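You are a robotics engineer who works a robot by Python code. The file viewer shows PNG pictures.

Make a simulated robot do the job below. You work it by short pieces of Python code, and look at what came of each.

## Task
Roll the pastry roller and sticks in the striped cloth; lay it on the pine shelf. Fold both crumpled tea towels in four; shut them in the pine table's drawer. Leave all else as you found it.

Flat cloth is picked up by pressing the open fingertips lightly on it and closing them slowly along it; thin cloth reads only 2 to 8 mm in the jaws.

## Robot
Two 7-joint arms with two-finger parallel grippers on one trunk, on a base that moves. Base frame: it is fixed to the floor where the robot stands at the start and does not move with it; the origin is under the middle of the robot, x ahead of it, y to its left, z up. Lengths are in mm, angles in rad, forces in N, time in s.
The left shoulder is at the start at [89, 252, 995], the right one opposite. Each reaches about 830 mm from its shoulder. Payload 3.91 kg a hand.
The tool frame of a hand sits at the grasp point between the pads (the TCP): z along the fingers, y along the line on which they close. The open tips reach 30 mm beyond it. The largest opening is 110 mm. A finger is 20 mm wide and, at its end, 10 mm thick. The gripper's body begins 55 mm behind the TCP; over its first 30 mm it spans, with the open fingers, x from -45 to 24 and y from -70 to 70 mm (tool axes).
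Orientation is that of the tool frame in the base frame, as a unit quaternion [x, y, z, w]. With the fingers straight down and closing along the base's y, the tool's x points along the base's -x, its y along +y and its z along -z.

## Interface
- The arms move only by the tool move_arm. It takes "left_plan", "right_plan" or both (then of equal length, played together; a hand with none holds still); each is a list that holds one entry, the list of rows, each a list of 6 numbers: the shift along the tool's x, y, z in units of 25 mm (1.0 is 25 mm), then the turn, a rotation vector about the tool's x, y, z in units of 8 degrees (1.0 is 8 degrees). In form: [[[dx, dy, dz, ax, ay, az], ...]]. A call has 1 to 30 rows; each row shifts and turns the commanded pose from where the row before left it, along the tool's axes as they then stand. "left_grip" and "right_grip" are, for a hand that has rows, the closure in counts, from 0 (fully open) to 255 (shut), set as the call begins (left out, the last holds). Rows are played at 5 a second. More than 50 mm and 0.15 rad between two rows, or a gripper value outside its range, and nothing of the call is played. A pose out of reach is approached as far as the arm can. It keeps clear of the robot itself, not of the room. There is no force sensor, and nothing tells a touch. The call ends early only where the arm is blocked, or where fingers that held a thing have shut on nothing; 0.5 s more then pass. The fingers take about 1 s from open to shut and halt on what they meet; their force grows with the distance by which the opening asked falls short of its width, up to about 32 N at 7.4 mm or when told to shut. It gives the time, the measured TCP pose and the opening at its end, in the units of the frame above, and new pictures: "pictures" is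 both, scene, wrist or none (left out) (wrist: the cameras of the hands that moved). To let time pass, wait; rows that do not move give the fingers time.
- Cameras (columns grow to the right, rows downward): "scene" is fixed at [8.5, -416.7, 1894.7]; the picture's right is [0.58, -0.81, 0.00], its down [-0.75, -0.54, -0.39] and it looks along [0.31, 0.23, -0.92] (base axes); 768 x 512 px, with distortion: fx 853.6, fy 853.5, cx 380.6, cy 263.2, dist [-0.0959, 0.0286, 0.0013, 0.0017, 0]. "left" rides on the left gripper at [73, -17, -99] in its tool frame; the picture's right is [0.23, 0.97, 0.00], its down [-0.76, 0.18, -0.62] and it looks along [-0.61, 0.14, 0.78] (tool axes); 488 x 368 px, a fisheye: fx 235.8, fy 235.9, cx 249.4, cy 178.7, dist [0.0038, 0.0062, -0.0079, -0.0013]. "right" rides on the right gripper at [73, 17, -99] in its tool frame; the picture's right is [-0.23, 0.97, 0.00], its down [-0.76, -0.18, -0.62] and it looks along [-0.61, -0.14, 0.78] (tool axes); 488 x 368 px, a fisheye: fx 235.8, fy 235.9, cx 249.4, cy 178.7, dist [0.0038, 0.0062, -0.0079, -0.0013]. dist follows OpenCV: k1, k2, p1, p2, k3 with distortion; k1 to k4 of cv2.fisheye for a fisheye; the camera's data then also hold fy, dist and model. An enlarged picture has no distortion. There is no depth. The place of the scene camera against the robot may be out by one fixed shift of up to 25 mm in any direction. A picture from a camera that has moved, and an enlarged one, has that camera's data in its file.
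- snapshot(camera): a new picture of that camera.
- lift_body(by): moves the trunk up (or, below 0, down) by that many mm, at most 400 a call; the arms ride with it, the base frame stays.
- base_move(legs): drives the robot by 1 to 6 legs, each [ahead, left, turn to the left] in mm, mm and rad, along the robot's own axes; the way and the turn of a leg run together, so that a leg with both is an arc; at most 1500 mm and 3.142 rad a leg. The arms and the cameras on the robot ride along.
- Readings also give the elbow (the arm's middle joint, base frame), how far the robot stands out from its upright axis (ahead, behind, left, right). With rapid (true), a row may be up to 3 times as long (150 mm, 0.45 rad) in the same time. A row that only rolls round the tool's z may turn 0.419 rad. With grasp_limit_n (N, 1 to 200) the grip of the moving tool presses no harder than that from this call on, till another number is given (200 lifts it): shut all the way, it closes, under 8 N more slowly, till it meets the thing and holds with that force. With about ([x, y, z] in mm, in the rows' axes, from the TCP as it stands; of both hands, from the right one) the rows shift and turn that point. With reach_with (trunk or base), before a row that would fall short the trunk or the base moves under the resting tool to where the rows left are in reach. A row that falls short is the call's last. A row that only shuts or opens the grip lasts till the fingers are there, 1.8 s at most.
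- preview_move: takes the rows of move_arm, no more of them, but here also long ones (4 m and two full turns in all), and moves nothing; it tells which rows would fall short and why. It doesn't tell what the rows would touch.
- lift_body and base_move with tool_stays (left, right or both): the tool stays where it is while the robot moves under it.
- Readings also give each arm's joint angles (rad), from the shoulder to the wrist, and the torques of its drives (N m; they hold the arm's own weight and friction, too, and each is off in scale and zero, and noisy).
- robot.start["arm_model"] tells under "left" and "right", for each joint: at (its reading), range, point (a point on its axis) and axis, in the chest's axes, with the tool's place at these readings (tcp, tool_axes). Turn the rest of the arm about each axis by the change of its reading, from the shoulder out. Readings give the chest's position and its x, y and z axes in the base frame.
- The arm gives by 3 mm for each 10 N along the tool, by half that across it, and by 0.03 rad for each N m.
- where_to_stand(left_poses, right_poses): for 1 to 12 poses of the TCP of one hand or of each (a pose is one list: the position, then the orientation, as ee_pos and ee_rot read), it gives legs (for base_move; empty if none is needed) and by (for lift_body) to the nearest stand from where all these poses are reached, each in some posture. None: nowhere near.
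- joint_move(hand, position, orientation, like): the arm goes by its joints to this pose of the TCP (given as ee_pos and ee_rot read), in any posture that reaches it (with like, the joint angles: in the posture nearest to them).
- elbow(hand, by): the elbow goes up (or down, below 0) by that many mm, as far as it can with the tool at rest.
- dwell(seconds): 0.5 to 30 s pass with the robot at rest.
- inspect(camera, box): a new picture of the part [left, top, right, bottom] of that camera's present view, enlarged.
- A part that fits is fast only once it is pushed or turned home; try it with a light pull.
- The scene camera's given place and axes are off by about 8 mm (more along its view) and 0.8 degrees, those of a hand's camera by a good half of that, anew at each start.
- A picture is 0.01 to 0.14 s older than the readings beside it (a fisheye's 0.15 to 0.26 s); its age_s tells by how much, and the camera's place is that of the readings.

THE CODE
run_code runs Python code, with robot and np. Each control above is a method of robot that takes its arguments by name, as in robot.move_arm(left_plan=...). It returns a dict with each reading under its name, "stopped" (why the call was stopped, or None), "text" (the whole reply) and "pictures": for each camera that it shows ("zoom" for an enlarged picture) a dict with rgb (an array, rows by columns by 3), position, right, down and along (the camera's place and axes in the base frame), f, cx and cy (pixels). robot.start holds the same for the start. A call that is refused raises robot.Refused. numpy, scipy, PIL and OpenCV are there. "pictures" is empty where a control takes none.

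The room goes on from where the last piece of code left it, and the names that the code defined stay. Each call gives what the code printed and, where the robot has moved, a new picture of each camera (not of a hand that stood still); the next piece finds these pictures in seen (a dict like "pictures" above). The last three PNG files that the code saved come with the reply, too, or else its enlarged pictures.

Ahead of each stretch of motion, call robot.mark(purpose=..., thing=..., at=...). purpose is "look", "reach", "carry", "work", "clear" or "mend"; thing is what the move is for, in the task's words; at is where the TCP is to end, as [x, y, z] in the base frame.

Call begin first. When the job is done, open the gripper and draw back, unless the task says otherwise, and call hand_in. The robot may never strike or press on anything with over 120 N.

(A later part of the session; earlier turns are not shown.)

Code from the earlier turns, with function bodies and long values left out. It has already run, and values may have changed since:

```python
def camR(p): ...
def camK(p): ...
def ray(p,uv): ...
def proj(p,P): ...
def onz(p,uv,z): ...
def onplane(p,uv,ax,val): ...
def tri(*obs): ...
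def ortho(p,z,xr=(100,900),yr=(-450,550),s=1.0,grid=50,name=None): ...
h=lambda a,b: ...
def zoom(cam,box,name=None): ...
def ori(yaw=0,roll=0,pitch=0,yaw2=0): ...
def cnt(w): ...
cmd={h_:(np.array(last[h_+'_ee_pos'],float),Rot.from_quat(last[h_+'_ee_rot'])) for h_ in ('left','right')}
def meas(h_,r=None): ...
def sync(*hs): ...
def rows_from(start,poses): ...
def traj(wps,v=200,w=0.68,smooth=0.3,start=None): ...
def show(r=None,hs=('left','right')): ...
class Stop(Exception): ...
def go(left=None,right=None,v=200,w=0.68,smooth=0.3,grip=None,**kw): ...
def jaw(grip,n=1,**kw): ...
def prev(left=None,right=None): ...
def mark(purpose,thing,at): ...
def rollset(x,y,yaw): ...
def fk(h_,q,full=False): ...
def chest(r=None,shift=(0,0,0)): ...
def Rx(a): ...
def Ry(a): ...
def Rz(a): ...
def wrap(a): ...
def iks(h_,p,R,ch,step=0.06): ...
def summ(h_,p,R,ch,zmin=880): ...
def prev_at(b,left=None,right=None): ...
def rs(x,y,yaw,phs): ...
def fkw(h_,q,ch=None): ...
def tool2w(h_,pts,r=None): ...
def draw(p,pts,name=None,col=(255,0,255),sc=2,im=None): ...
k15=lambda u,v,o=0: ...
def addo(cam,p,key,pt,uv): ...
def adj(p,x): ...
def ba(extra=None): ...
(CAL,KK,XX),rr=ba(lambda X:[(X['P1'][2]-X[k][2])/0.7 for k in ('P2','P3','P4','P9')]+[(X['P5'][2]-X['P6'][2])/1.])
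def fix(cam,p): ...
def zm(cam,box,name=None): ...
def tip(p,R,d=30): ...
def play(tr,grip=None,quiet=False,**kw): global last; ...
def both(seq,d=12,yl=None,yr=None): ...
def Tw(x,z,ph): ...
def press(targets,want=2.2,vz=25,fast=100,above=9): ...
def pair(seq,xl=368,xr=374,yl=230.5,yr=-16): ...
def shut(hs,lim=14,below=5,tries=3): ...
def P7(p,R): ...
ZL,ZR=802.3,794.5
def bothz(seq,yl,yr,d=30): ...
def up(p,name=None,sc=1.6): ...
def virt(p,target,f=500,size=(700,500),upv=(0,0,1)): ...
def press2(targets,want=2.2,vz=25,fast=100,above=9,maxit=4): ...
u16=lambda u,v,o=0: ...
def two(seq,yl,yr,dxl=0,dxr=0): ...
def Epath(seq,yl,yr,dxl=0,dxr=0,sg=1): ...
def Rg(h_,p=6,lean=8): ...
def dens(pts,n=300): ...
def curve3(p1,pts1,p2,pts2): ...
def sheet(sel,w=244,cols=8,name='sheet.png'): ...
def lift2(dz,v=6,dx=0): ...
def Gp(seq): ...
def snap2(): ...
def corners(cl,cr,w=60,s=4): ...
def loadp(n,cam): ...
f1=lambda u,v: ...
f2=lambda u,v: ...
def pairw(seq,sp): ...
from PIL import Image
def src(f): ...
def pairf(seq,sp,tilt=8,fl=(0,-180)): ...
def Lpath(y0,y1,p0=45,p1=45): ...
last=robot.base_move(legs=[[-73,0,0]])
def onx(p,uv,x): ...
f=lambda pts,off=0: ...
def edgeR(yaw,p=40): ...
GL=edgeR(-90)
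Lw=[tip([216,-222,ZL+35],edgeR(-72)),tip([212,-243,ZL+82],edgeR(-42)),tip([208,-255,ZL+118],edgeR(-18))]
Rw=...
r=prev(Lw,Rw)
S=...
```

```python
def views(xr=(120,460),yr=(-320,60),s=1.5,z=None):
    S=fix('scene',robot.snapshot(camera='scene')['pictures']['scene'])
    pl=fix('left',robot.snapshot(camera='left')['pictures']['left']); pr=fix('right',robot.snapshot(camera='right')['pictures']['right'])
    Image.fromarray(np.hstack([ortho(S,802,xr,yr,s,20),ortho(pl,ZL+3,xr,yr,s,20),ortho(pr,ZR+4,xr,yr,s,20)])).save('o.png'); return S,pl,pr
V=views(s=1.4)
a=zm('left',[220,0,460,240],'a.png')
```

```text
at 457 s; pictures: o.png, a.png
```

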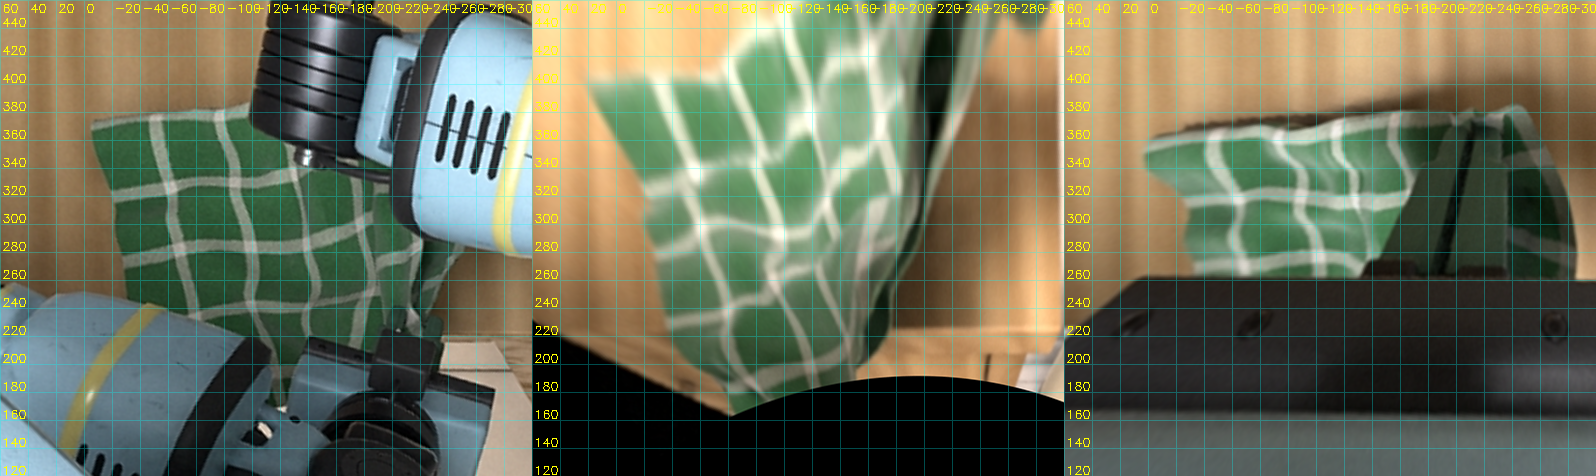

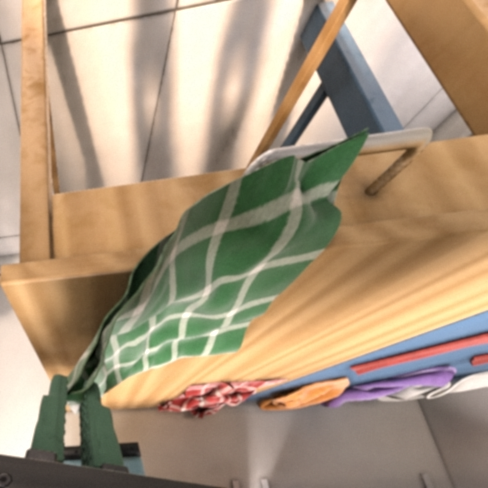

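```python
Lw=[tip([238,-285,ZL+116],edgeR(-18))]
Rw=[tip([408,-302,ZR+82],ori(yaw=-180,pitch=20))]
Lw2=[tip([230,-240,ZL+126],edgeR(-3)),tip([226,-205,ZL+122],edgeR(12))]
Rw2=[tip([400,-250,ZR+92],ori(yaw=-180,pitch=20,roll=4)),tip([394,-210,ZR+88],ori(yaw=-180,pitch=20,roll=10))]
r=prev(Lw+Lw2,Rw+Rw2)
if 'every row' in r['text']:
    go(left=Lw+Lw2,right=Rw+Rw2,v=[80,100,90],w=0.6)
    V=views(s=1.4)
```

```text
every row is in reach
  left: pos [ 209.3 -205.1  946.2] err [ 2.6 -0.1 -1.1] rot err [-0.1 -0.4  0.4] w 11.5 elbow [177.2, 81.9, 1158.0]
     q [1.628, 0.024, -1.852, 1.939, -2.501, 1.676, -0.925] tq [14.67, -2.75, 8.97, 4.56, 0.02, 0.18, 0.13]
  right: pos [ 382.6 -204.6  910.9] err [-1.1  0.5  0.6] rot err [-0.   0.4  0.1] w 2.3 elbow [177.0, -436.1, 1168.0]
     q [1.651, 0.192, -1.761, 1.337, -2.08, 1.354, 1.232] tq [19.98, 0.5, 8.22, -2.12, -1.26, -0.07, -0.02]
  t 459.7 stopped None chest [-168.7, -148.8, 1235.4] base [-179.2, -151.0, -0.007]
at 460 s; pictures: scene, right, left, o.png
```

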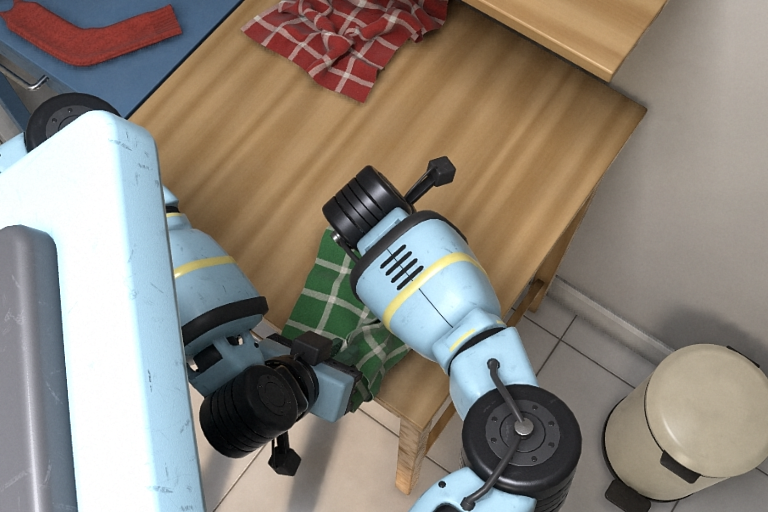

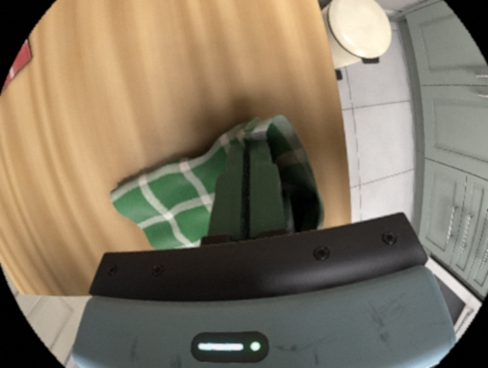

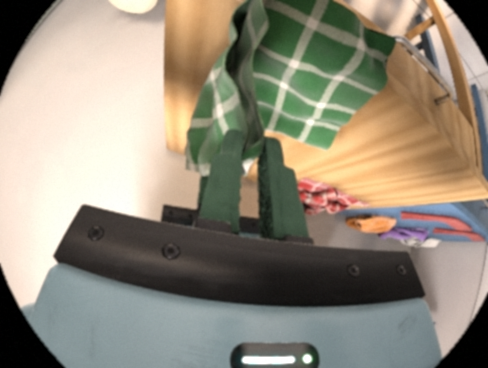

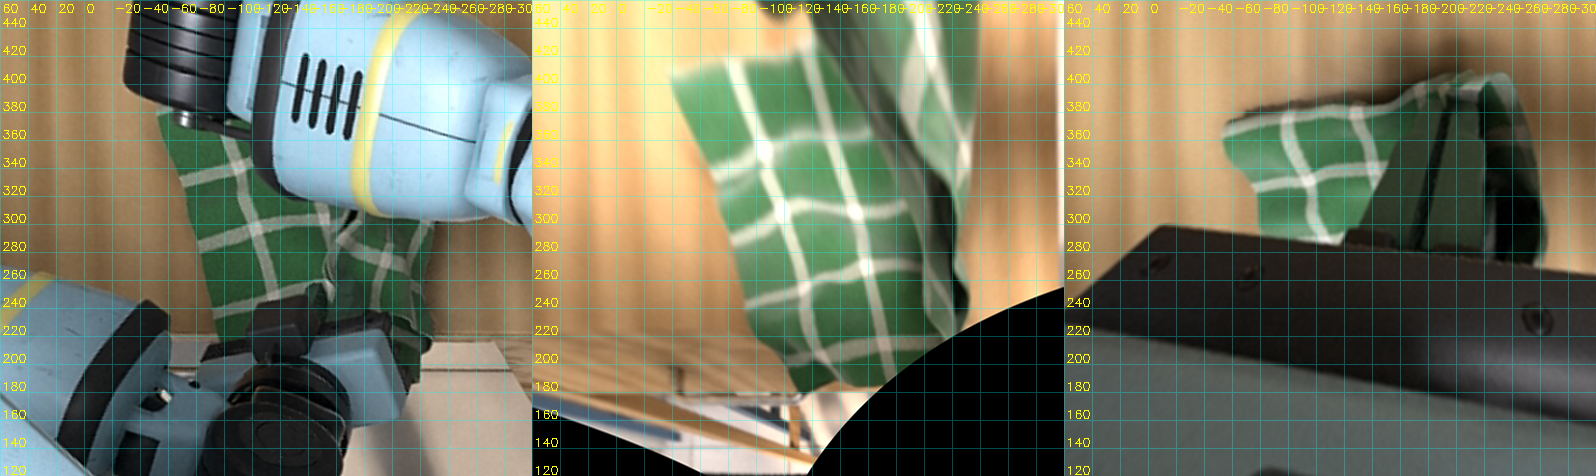

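```python
Lw=[tip([213,-162,ZL+90],ori(yaw=45,pitch=40,yaw2=6)),tip([203,-126,ZL+38],ori(yaw=78,pitch=42,yaw2=12))]
Rw=[tip([381,-162,ZR+68],ori(yaw=-174,pitch=20,roll=16)),tip([372,-128,ZR+36],ori(yaw=-168,pitch=20,roll=22))]
r=prev(Lw,Rw)
if 'every row' in r['text']:
    go(left=Lw,right=Rw,v=80,w=0.6)
    V=views(s=1.4)
```

```text
every row is in reach
  left: pos [ 185.8 -129.8  862.1] err [ 2.4  0.4 -0.5] rot err [ 0.  -0.3  0.3] w 10.9 elbow [168.2, 105.0, 1124.1]
     q [1.546, 0.086, -2.091, 1.97, -2.616, 1.714, 0.552] tq [12.62, -2.87, 7.1, 4.56, 0.04, 0.2, 0.13]
  right: pos [ 361.6 -116.6  855.9] err [-0.1  0.8 -0.7] rot err [-0.1  0.3 -0.1] w 2.3 elbow [153.9, -299.2, 1134.0]
     q [1.545, -0.227, -1.892, 0.873, -2.096, 1.429, 0.995] tq [19.54, -1.84, 5.92, -2.32, -1.25, 0.08, -0.09]
  t 462.7 stopped None chest [-168.5, -148.5, 1235.2] base [-179.2, -151.0, -0.007]
at 463 s; pictures: scene, right, left, o.png
```

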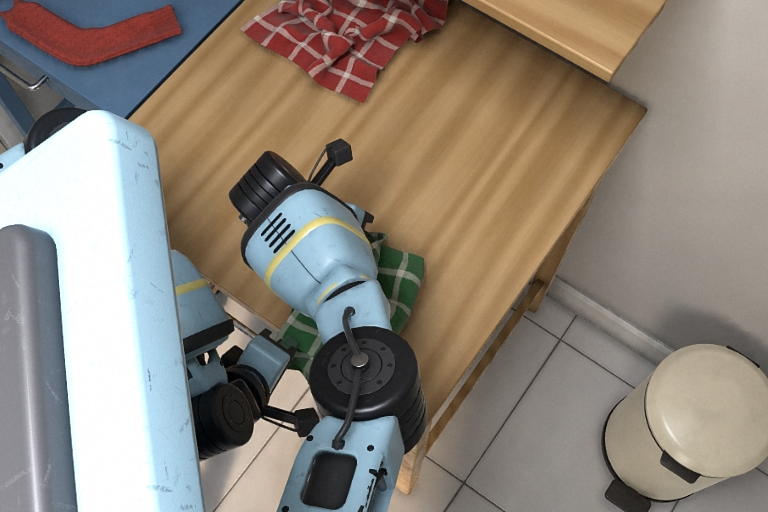

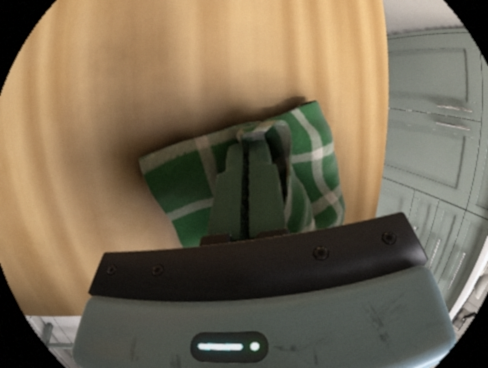

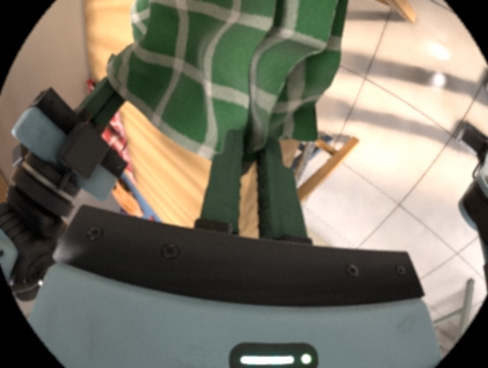

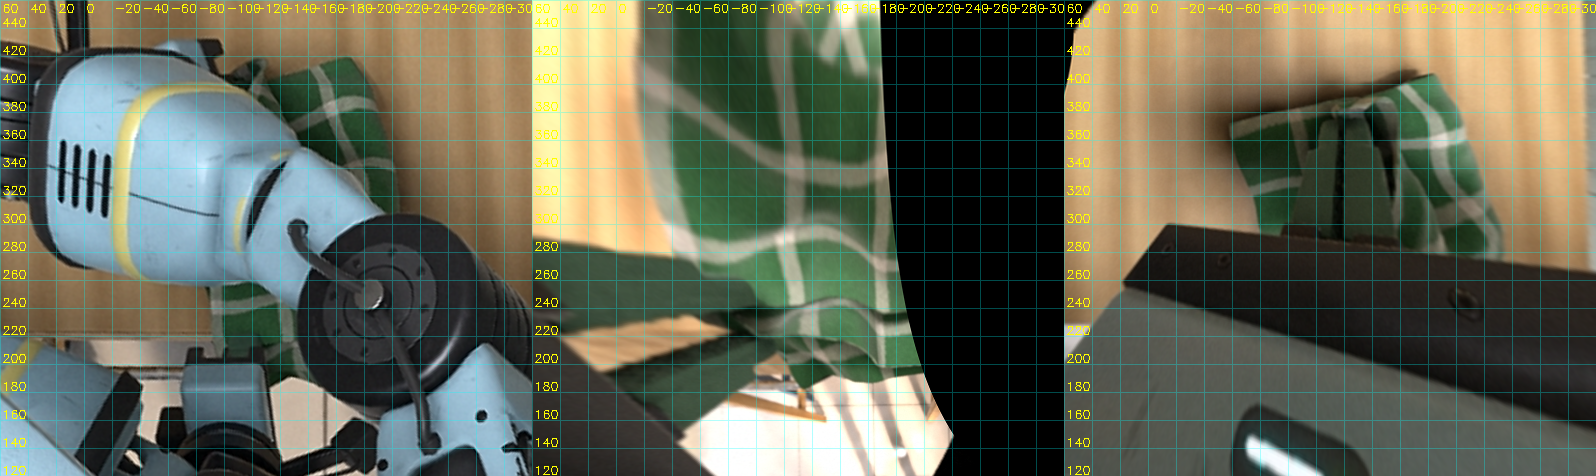

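```python
a=zm('left',[180,0,380,200]); b=zm('right',[130,60,360,290])
Image.fromarray(np.hstack([a['rgb'],b['rgb']])).resize((1464,732),Image.LANCZOS).save('o.png')
```

```text
at 463 s; pictures: o.png
```

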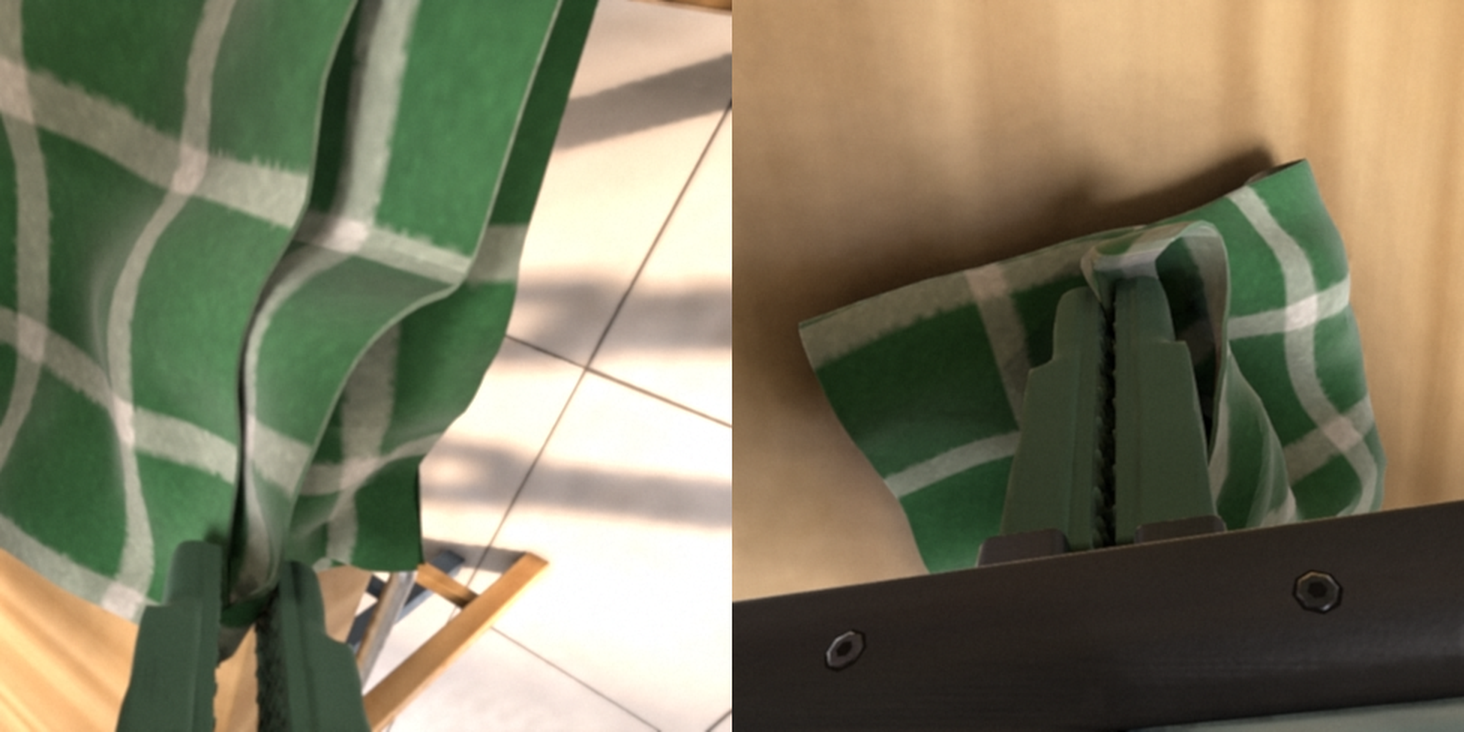

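```python
n2=np.array([-0.242,0.97,0]); e2=np.array([0.97,0.242,0])
Lw=[tip([204,-114,ZL+16],ori(yaw=88,pitch=45,yaw2=12))]
p0=np.array([369,-114,ZR+22.])
Rw=[tip(p0,ori(yaw=-166,pitch=20,roll=22))]
Rw2=[tip(p0+30*n2+[0,0,-2],ori(yaw=-166,pitch=20,roll=16)),tip(p0+62*n2+[0,0,-2],ori(yaw=-166,pitch=20,roll=8)),tip(p0+68*n2+[0,0,35],ori(yaw=-168,pitch=20,roll=2))]
r=prev(Lw*4,Rw+Rw2)
if 'every row' in r['text']:
    go(left=Lw,right=Rw,v=60,quiet=True)
    jaw({'right':15},quiet=True)
    go(right=Rw2,v=[50,50,90])
    V=views(s=1.4)
```

```text
every row is in reach
  right: pos [342.7 -46.5 878.6] err [ 0.4  0.6 -1.1] rot err [-0.1  0.3 -0.1] w 15.3 elbow [158.9, -312.9, 1139.0]
     q [1.553, -0.18, -1.763, 1.033, -2.087, 1.26, 1.145] tq [17.89, -2.98, 7.51, -0.55, -0.34, 0.1, -0.08]
  t 467.2 stopped None chest [-168.9, -148.5, 1235.7] base [-179.2, -151.0, -0.007]
at 467 s; pictures: scene, right, left, o.png
```

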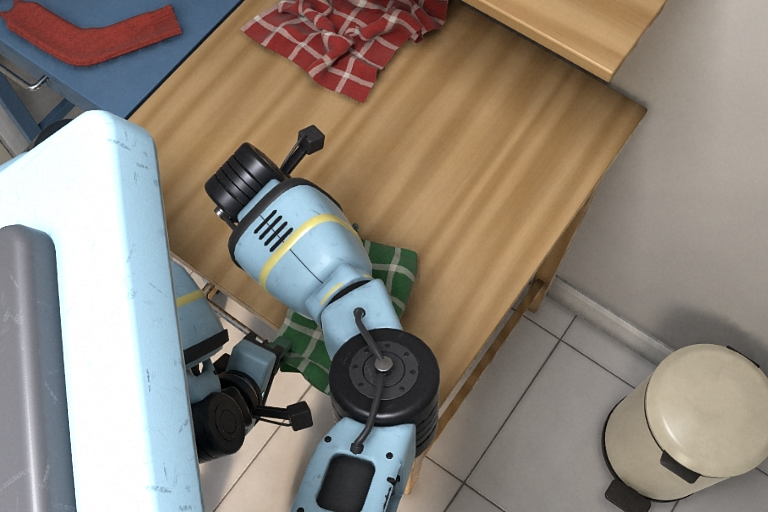

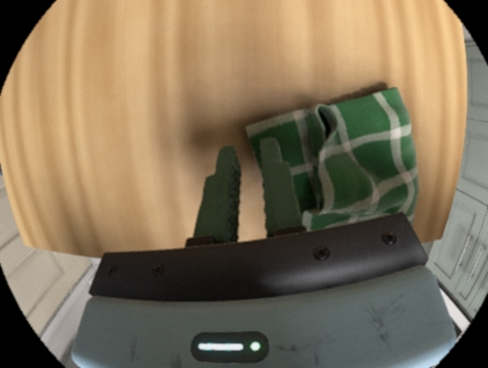

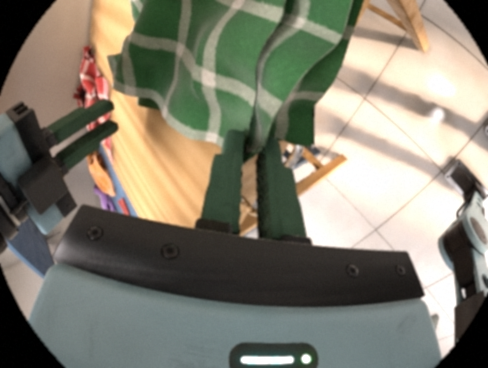

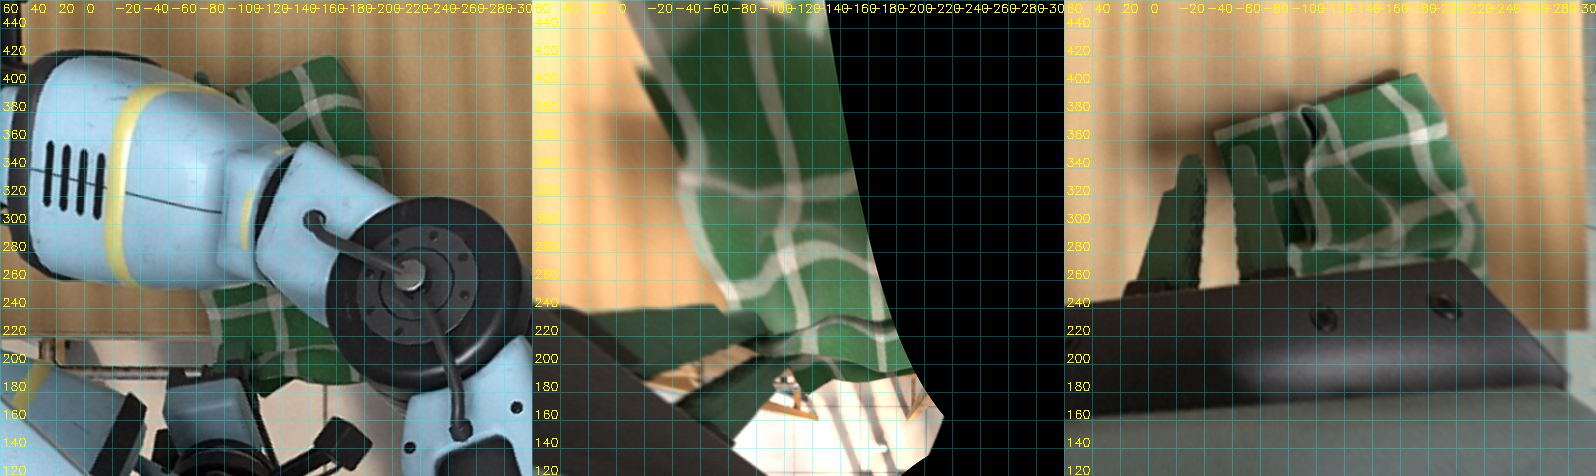

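```python
b=zm('right',[235,70,405,240]); a=zm('left',[80,0,250,170])
Image.fromarray(np.hstack([a['rgb'],b['rgb']])).resize((1464,732),Image.LANCZOS).save('o.png')
ortho(b,ZR+12,(250,420),(-210,-30),4,20,'a.png');
```

```text
at 467 s; pictures: o.png, a.png
```

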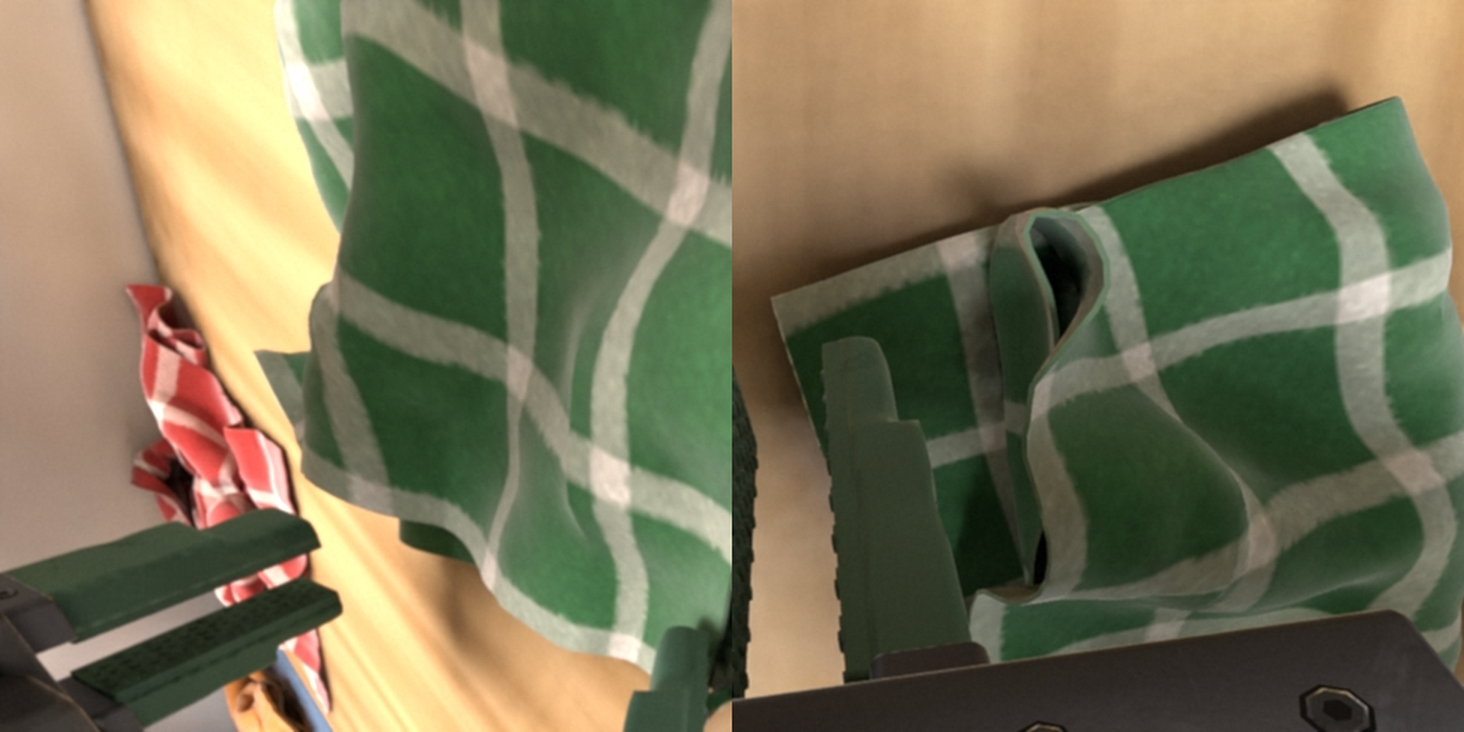

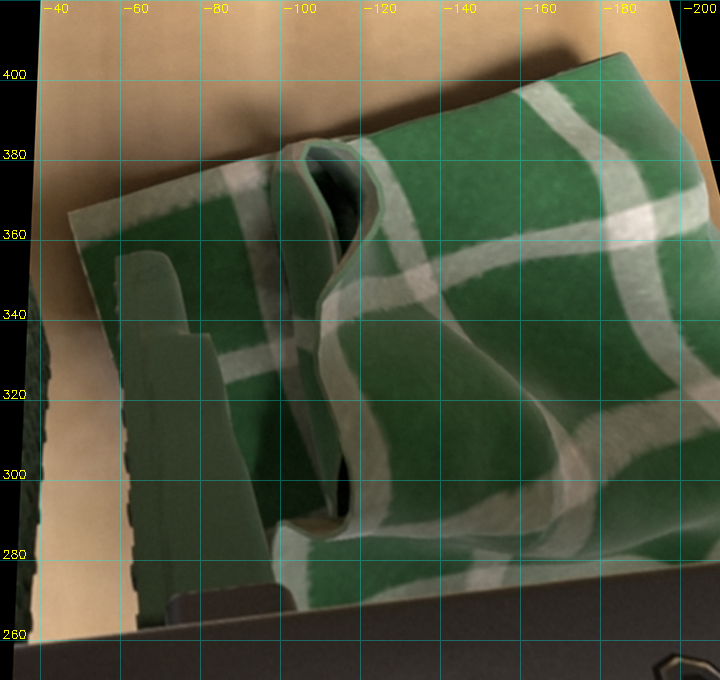

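```python
RS=ori(yaw=-166,pitch=18,roll=0)
mark('work','green tea towel, stroke the corner flat',tip([343,-60,ZR+10],RS)[0])
go(right=[tip([358,-112,ZR+66],RS),tip([362,-134,ZR+55],RS),tip([362,-134,ZR+28],RS),tip([356,-108,ZR+25],RS),tip([349,-80,ZR+18],RS),tip([344,-62,ZR+12],RS)],v=[130,110,90,50,50,50],grip={'right':0},quiet=True)
go(left=[(cmd['left'][0]-11*e2,None)],v=30,quiet=True)
show()
b=zm('right',[170,60,400,290]); a=zm('left',[80,0,340,220])
Image.fromarray(np.hstack([a['rgb'][:400],b['rgb'][:400]])).resize((1464,600),Image.LANCZOS).save('o.png')
```

```text
left: pos [ 173.4 -120.8  838.6] err [ 0.8  0.3 -0.9] rot err [-0.  -0.3 -0.1] w 10.5 elbow [162.0, 101.0, 1108.1]
     q [1.496, 0.07, -2.169, 1.955, -2.707, 1.742, 0.782] tq [13.22, -1.77, 7.34, 3.72, -0.44, 0.54, 0.1]
  right: pos [335.5 -61.7 834.4] err [ 0.8  0.3 -0.6] rot err [-0.1  0.   0.2] w 0.0 elbow [154.0, -326.9, 1114.0]
     q [1.473, -0.136, -1.777, 1.033, -2.119, 1.182, 1.1] tq [17.42, -3.03, 7.37, 0.03, -0.33, 0.0, -0.03]
  t 472.0 stopped None chest [-168.9, -148.5, 1235.7] base [-179.2, -151.0, -0.007]
at 472 s; pictures: scene, right, left, o.png
```

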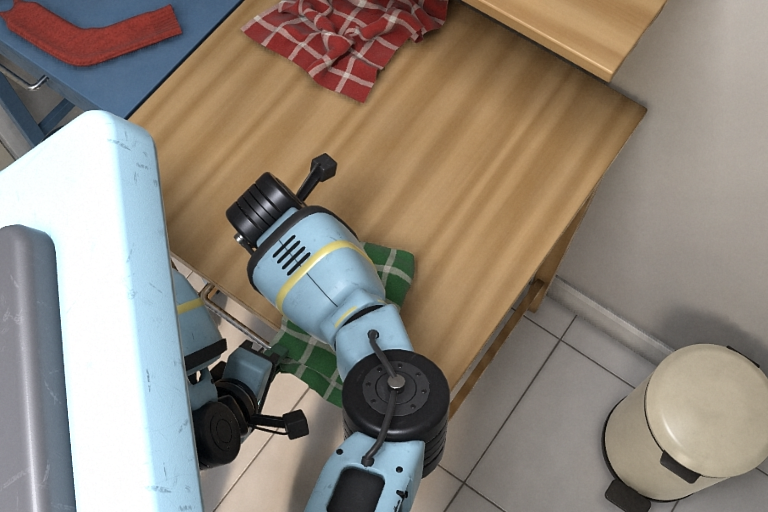

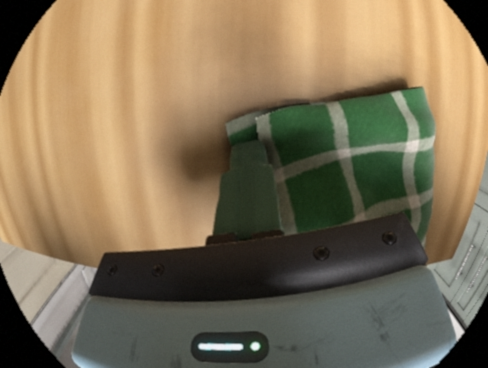

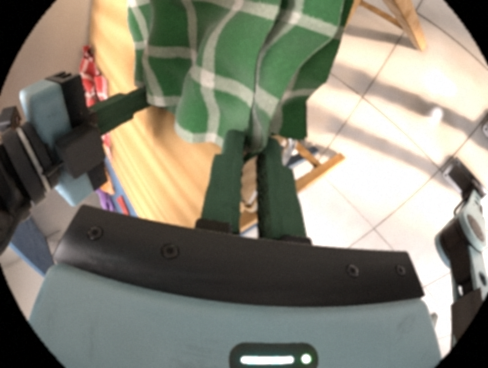

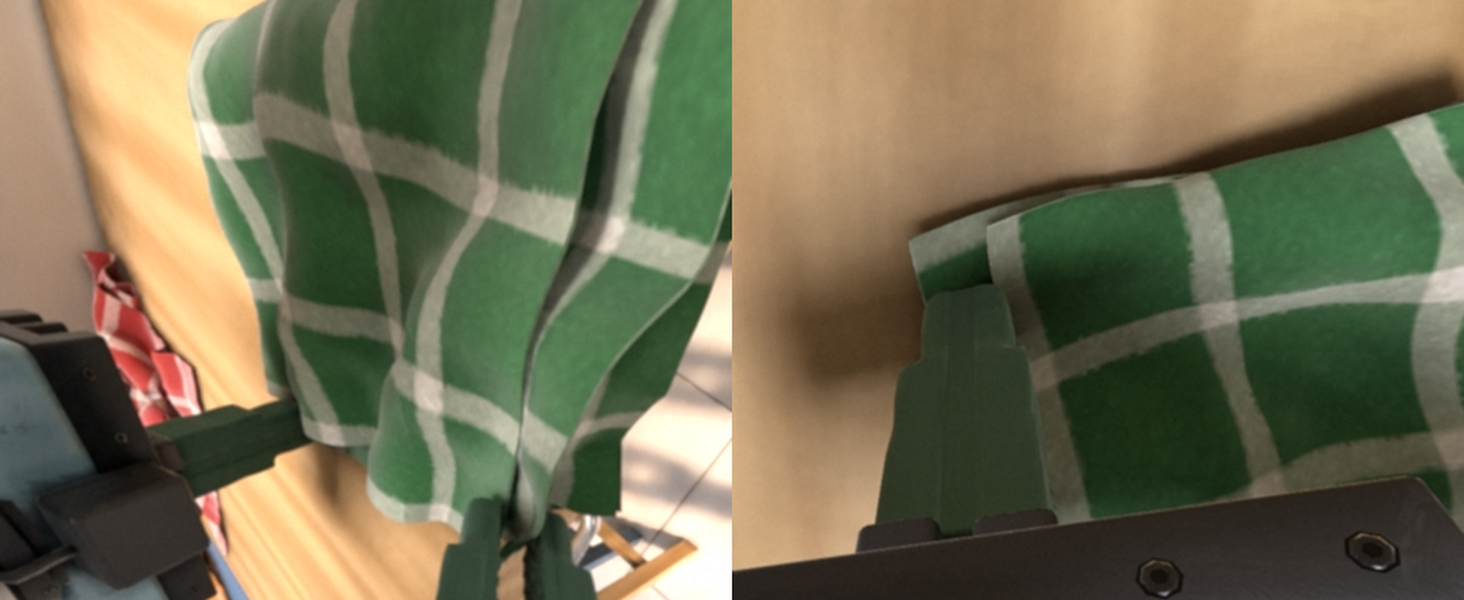

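```python
pL,RL=cmd['left']; pR,RR=cmd['right']
mark('clear','green tea towel',pL+[-30,30,110])
jaw({'left':22},quiet=True)
Lw=[(pL-28*e2+[0,0,8],RL),tip([185,-85,ZL+70],ori(yaw=70,pitch=38,yaw2=8)),tip([215,-30,ZL+130],ori(yaw=35,pitch=32))]
Rw=[(pR+[0,5,25],RR),tip([350,-110,ZR+90],ori(yaw=-160,pitch=20)),tip([340,-220,ZR+140],ori(yaw=-125,pitch=25))]
r=prev(Lw,Rw)
if 'every row' in r['text']:
    go(left=Lw,right=Rw,v=[70,160,200],grip={'right':32})
    V=views(s=1.4)
```

```text
every row is in reach
  left: pos [200.3 -29.7 957.1] err [ 1.2  0.3 -0.6] rot err [-0.   0.1 -0. ] w 22.5 elbow [158.9, 217.9, 1294.0]
     q [2.096, 0.421, -2.269, 2.353, -2.372, 1.246, -0.36] tq [14.26, -0.2, 6.25, 1.1, -0.52, 0.2, 0.15]
  right: pos [ 327.7 -220.3  961.1] err [ 0.4 -0.3 -0.6] rot err [ 0.4  0.1 -0.1] w 31.9 elbow [168.0, -505.9, 1220.1]
     q [1.824, 0.407, -1.857, 1.796, -2.093, 1.239, 0.578] tq [17.01, -0.21, 9.03, -0.84, -0.54, 0.11, 0.01]
  t 475.4 stopped None chest [-168.0, -148.8, 1234.3] base [-179.2, -151.0, -0.007]
at 475 s; pictures: scene, right, left, o.png
```

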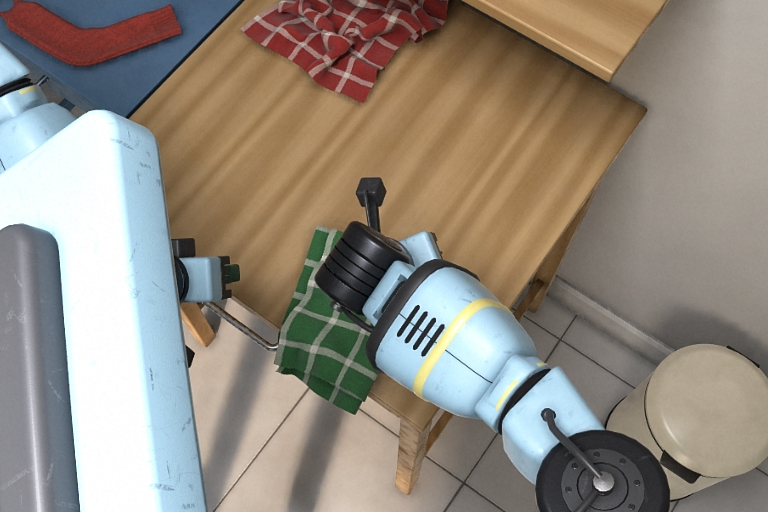

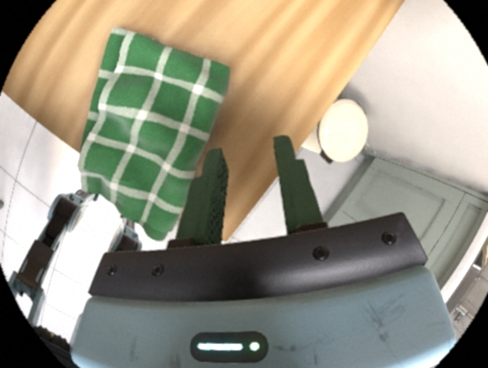

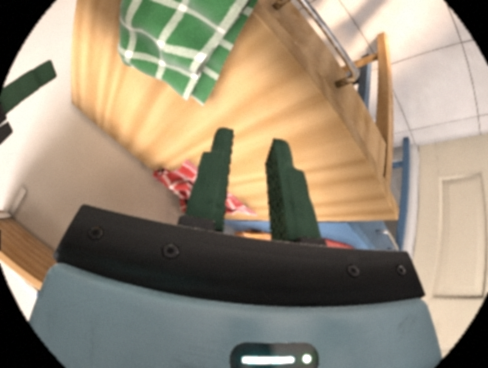

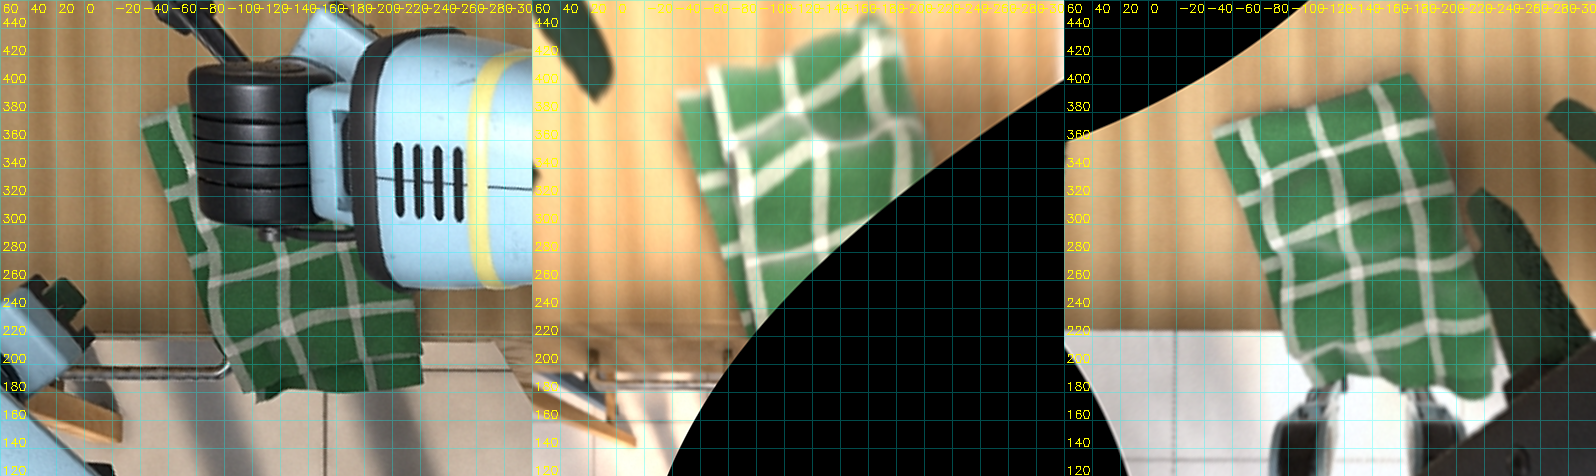

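```python
b=zm('right',[50,15,280,245]); s1=zm('scene',[255,290,415,430]); s2=zm('scene',[225,0,465,130])
Image.fromarray(np.hstack([np.array(Image.fromarray(b['rgb']).resize((640,640))),np.array(Image.fromarray(s1['rgb']).resize((int(640*s1['rgb'].shape[1]/s1['rgb'].shape[0]),640)))])).save('o.png')
ortho(s2,803,(540,860),(-20,320),2.6,20,'a.png');
```

```text
at 475 s; pictures: o.png, a.png
```

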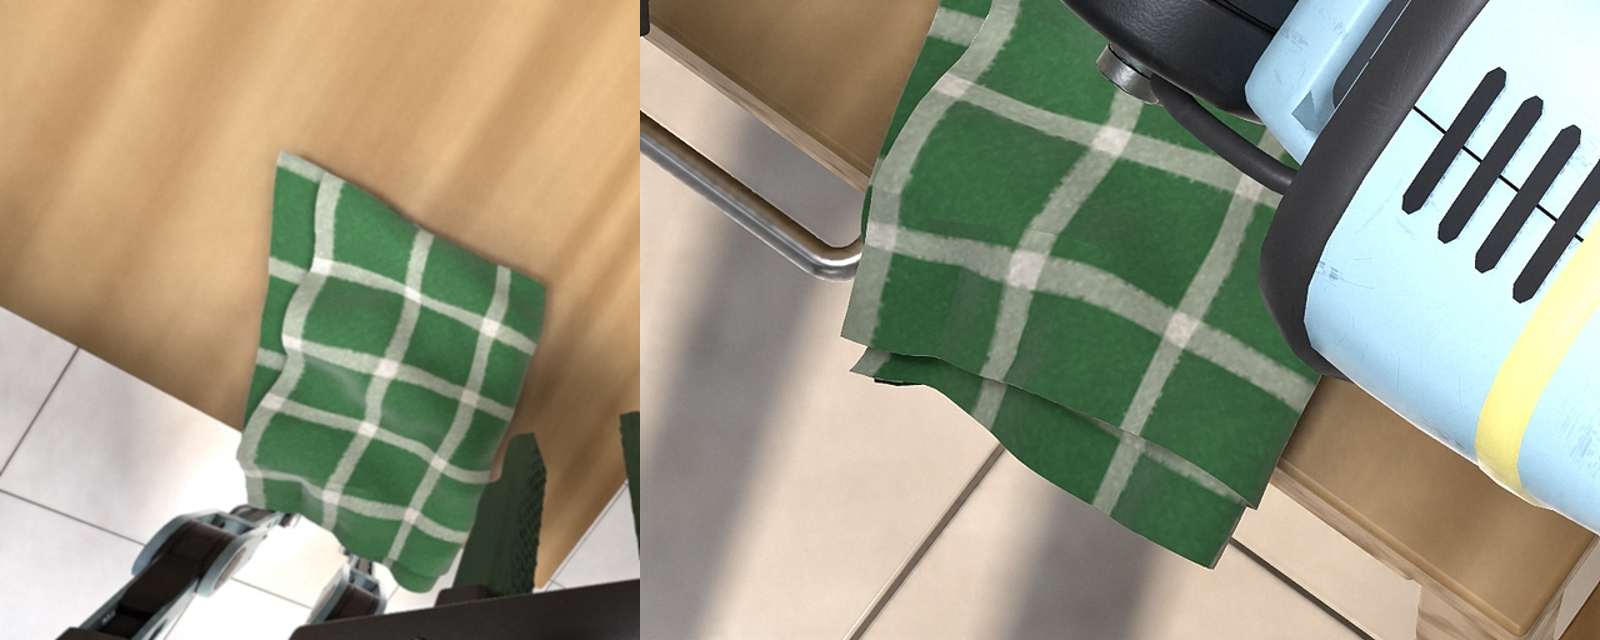

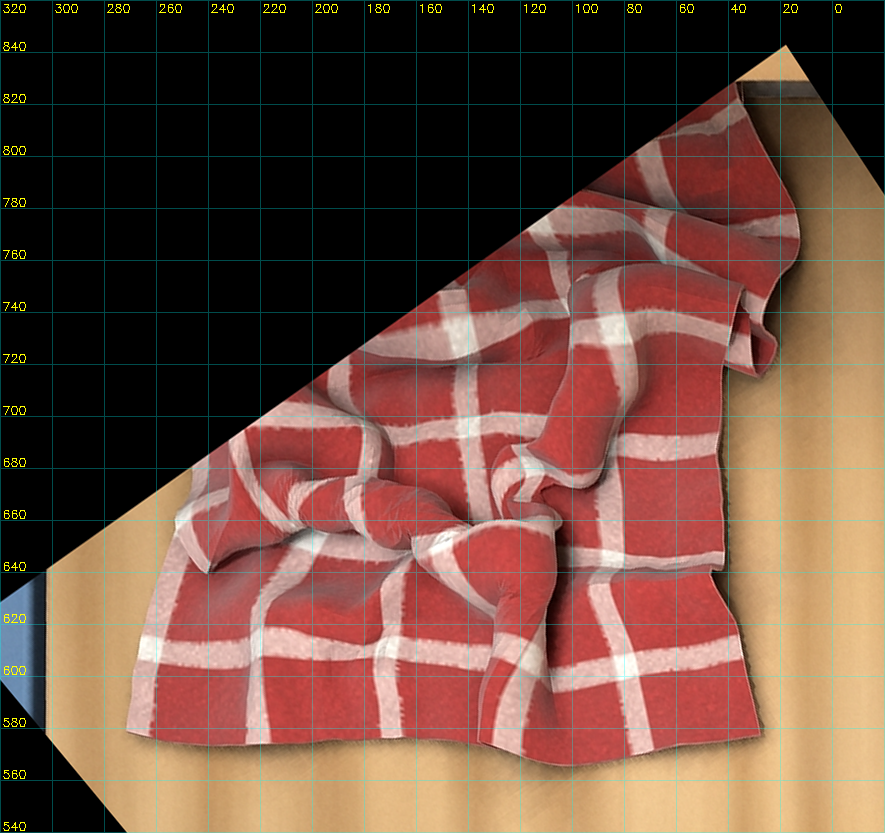

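```python
R0=ori()
bx,by,bh=last['robot x, y, heading']
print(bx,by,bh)
dB=np.array([-20-bx,148-by,0])
cmd0=dict(cmd)
Lw=[tip([588,246,ZL+45],R0),tip([588,246,ZL],R0),tip([480,255,ZL+80],ori(pitch=15)),tip([400,255,ZL+300],ori(pitch=30)),tip([330,255,ZL+440],ori(pitch=30))]
Rw=[tip([587,52,ZR+45],R0),tip([587,52,ZR],R0),tip([480,41,ZR+80],ori(pitch=15)),tip([400,41,ZR+300],ori(pitch=30)),tip([330,41,ZR+440],ori(pitch=30))]
prev_at((dB[0],dB[1],0),Lw,Rw);
print(src(two))
```

```text
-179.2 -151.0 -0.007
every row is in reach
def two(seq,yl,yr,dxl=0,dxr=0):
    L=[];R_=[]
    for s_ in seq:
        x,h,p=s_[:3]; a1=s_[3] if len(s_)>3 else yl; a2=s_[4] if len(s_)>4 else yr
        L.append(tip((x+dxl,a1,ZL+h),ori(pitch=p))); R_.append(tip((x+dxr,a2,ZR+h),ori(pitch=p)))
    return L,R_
at 475 s; pictures: scene
```

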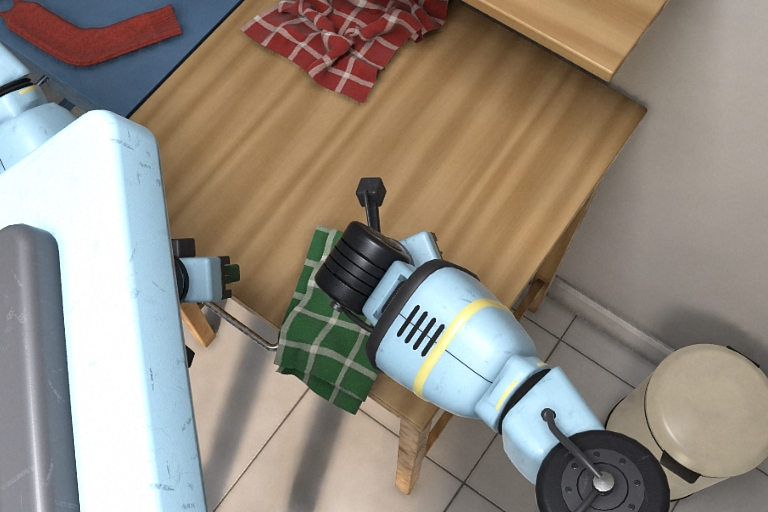

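```python
mark('reach','red tea towel, near corners',[586,246,ZL+70])
last=robot.base_move(legs=[[157,300,0.007]]); sync(); show()
Lw=[tip([460,265,ZL+85],ori(yaw=15,pitch=15)),tip([584,246,ZL+40],R0)]
Rw=[tip([485,35,ZR+85],ori(yaw=-50,pitch=12)),tip([583,52,ZR+40],R0)]
r=prev(Lw,Rw)
if 'every row' in r['text']:
    go(left=Lw,right=Rw,v=200,grip={'left':32,'right':32})
    A,B=corners((595,246),(595,52))
```

```text
left: pos [353.4 278.7 956.7] err [0. 0. 0.] rot err [0. 0. 0.] w 22.5 elbow [310.1, 525.0, 1294.2]
     q [2.094, 0.419, -2.269, 2.353, -2.372, 1.248, -0.356] tq [15.01, -0.19, 6.65, 1.16, -0.37, 0.27, 0.1]
  right: pos [482.8  89.6 960.7] err [0. 0. 0.] rot err [0. 0. 0.] w 31.9 elbow [324.9, -196.9, 1220.0]
     q [1.824, 0.403, -1.861, 1.798, -2.098, 1.244, 0.583] tq [17.09, 0.79, 9.28, -0.85, -0.44, 0.03, -0.05]
  t 478.9 stopped None chest [-13.5, 156.6, 1234.6] base [-24.0, 158.9, 0.008]
every row is in reach
  left: pos [583.4 245.9 872.1] err [-0.6 -0.1 -0.2] rot err [-0.2  0.1  0.1] w 32.3 elbow [330.9, 389.1, 1168.1]
     q [1.676, 0.017, -1.993, 0.654, -1.314, 1.196, -2.527] tq [23.25, 0.03, 4.78, -1.18, -0.13, -0.13, 0.18]
  right: pos [582.8  52.2 864.9] err [-0.2  0.2  0.4] rot err [-0.1  0.   0. ] w 31.9 elbow [333.9, -96.0, 1161.0]
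     q [1.648, 0.094, -1.911, 0.726, -1.421, 1.204, -2.501] tq [20.47, -0.93, 5.49, -2.5, -0.11, -0.01, 0.0]
  t 482.9 stopped None chest [-14.3, 156.6, 1234.8] base [-24.0, 159.1, 0.008]
at 483 s; pictures: scene, right, left, o.png
```

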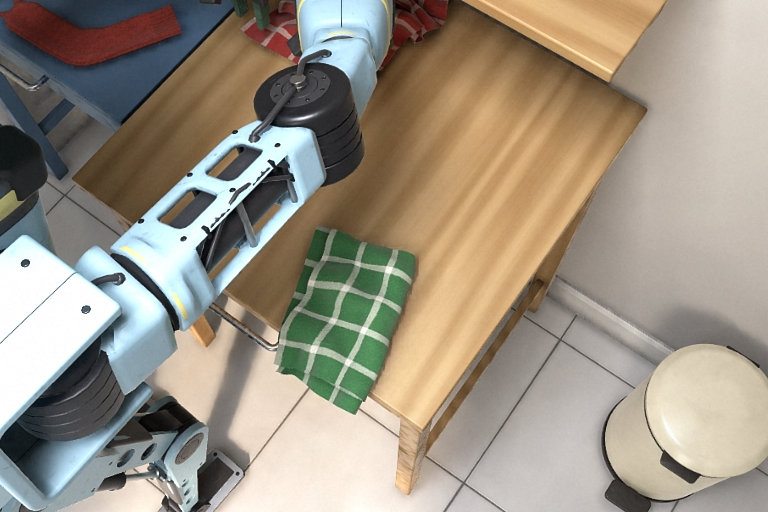

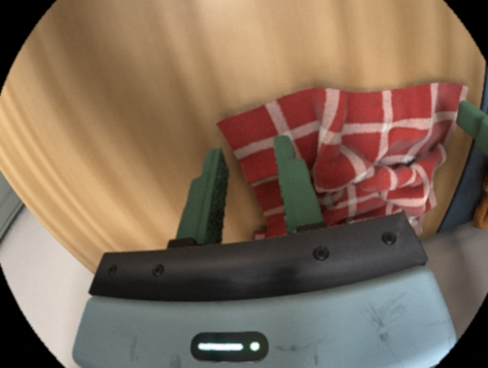

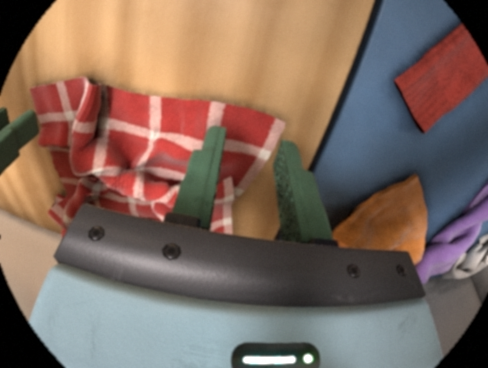

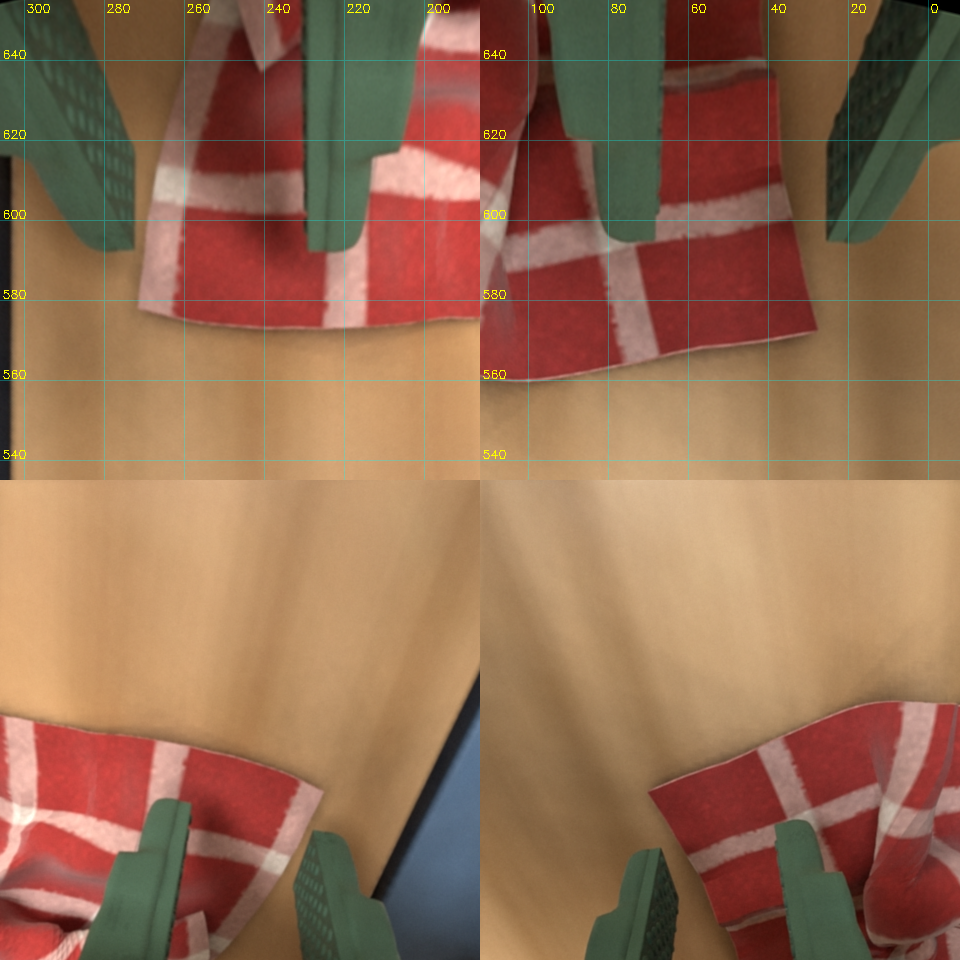

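```python
RRr=ori(yaw=8)
press2({'left':([584.5,246,ZL+0.5],R0),'right':([579.5,54,ZR+0.5],RRr)},want=3.2,above=10)
pl_,pr_=cmd['left'][0],cmd['right'][0]
el=meas('left')[0][2]-pl_[2]; er=meas('right')[0][2]-pr_[2]; print(el,er)
A,B=corners((595,246),(595,52))
```

```text
press {'left': (3.5, 833.1, 16.94), 'right': (2.1, 823.9, 17.79)}
3.300000000000182 2.1000000000000227
at 485 s; pictures: scene, right, left, o.png
```

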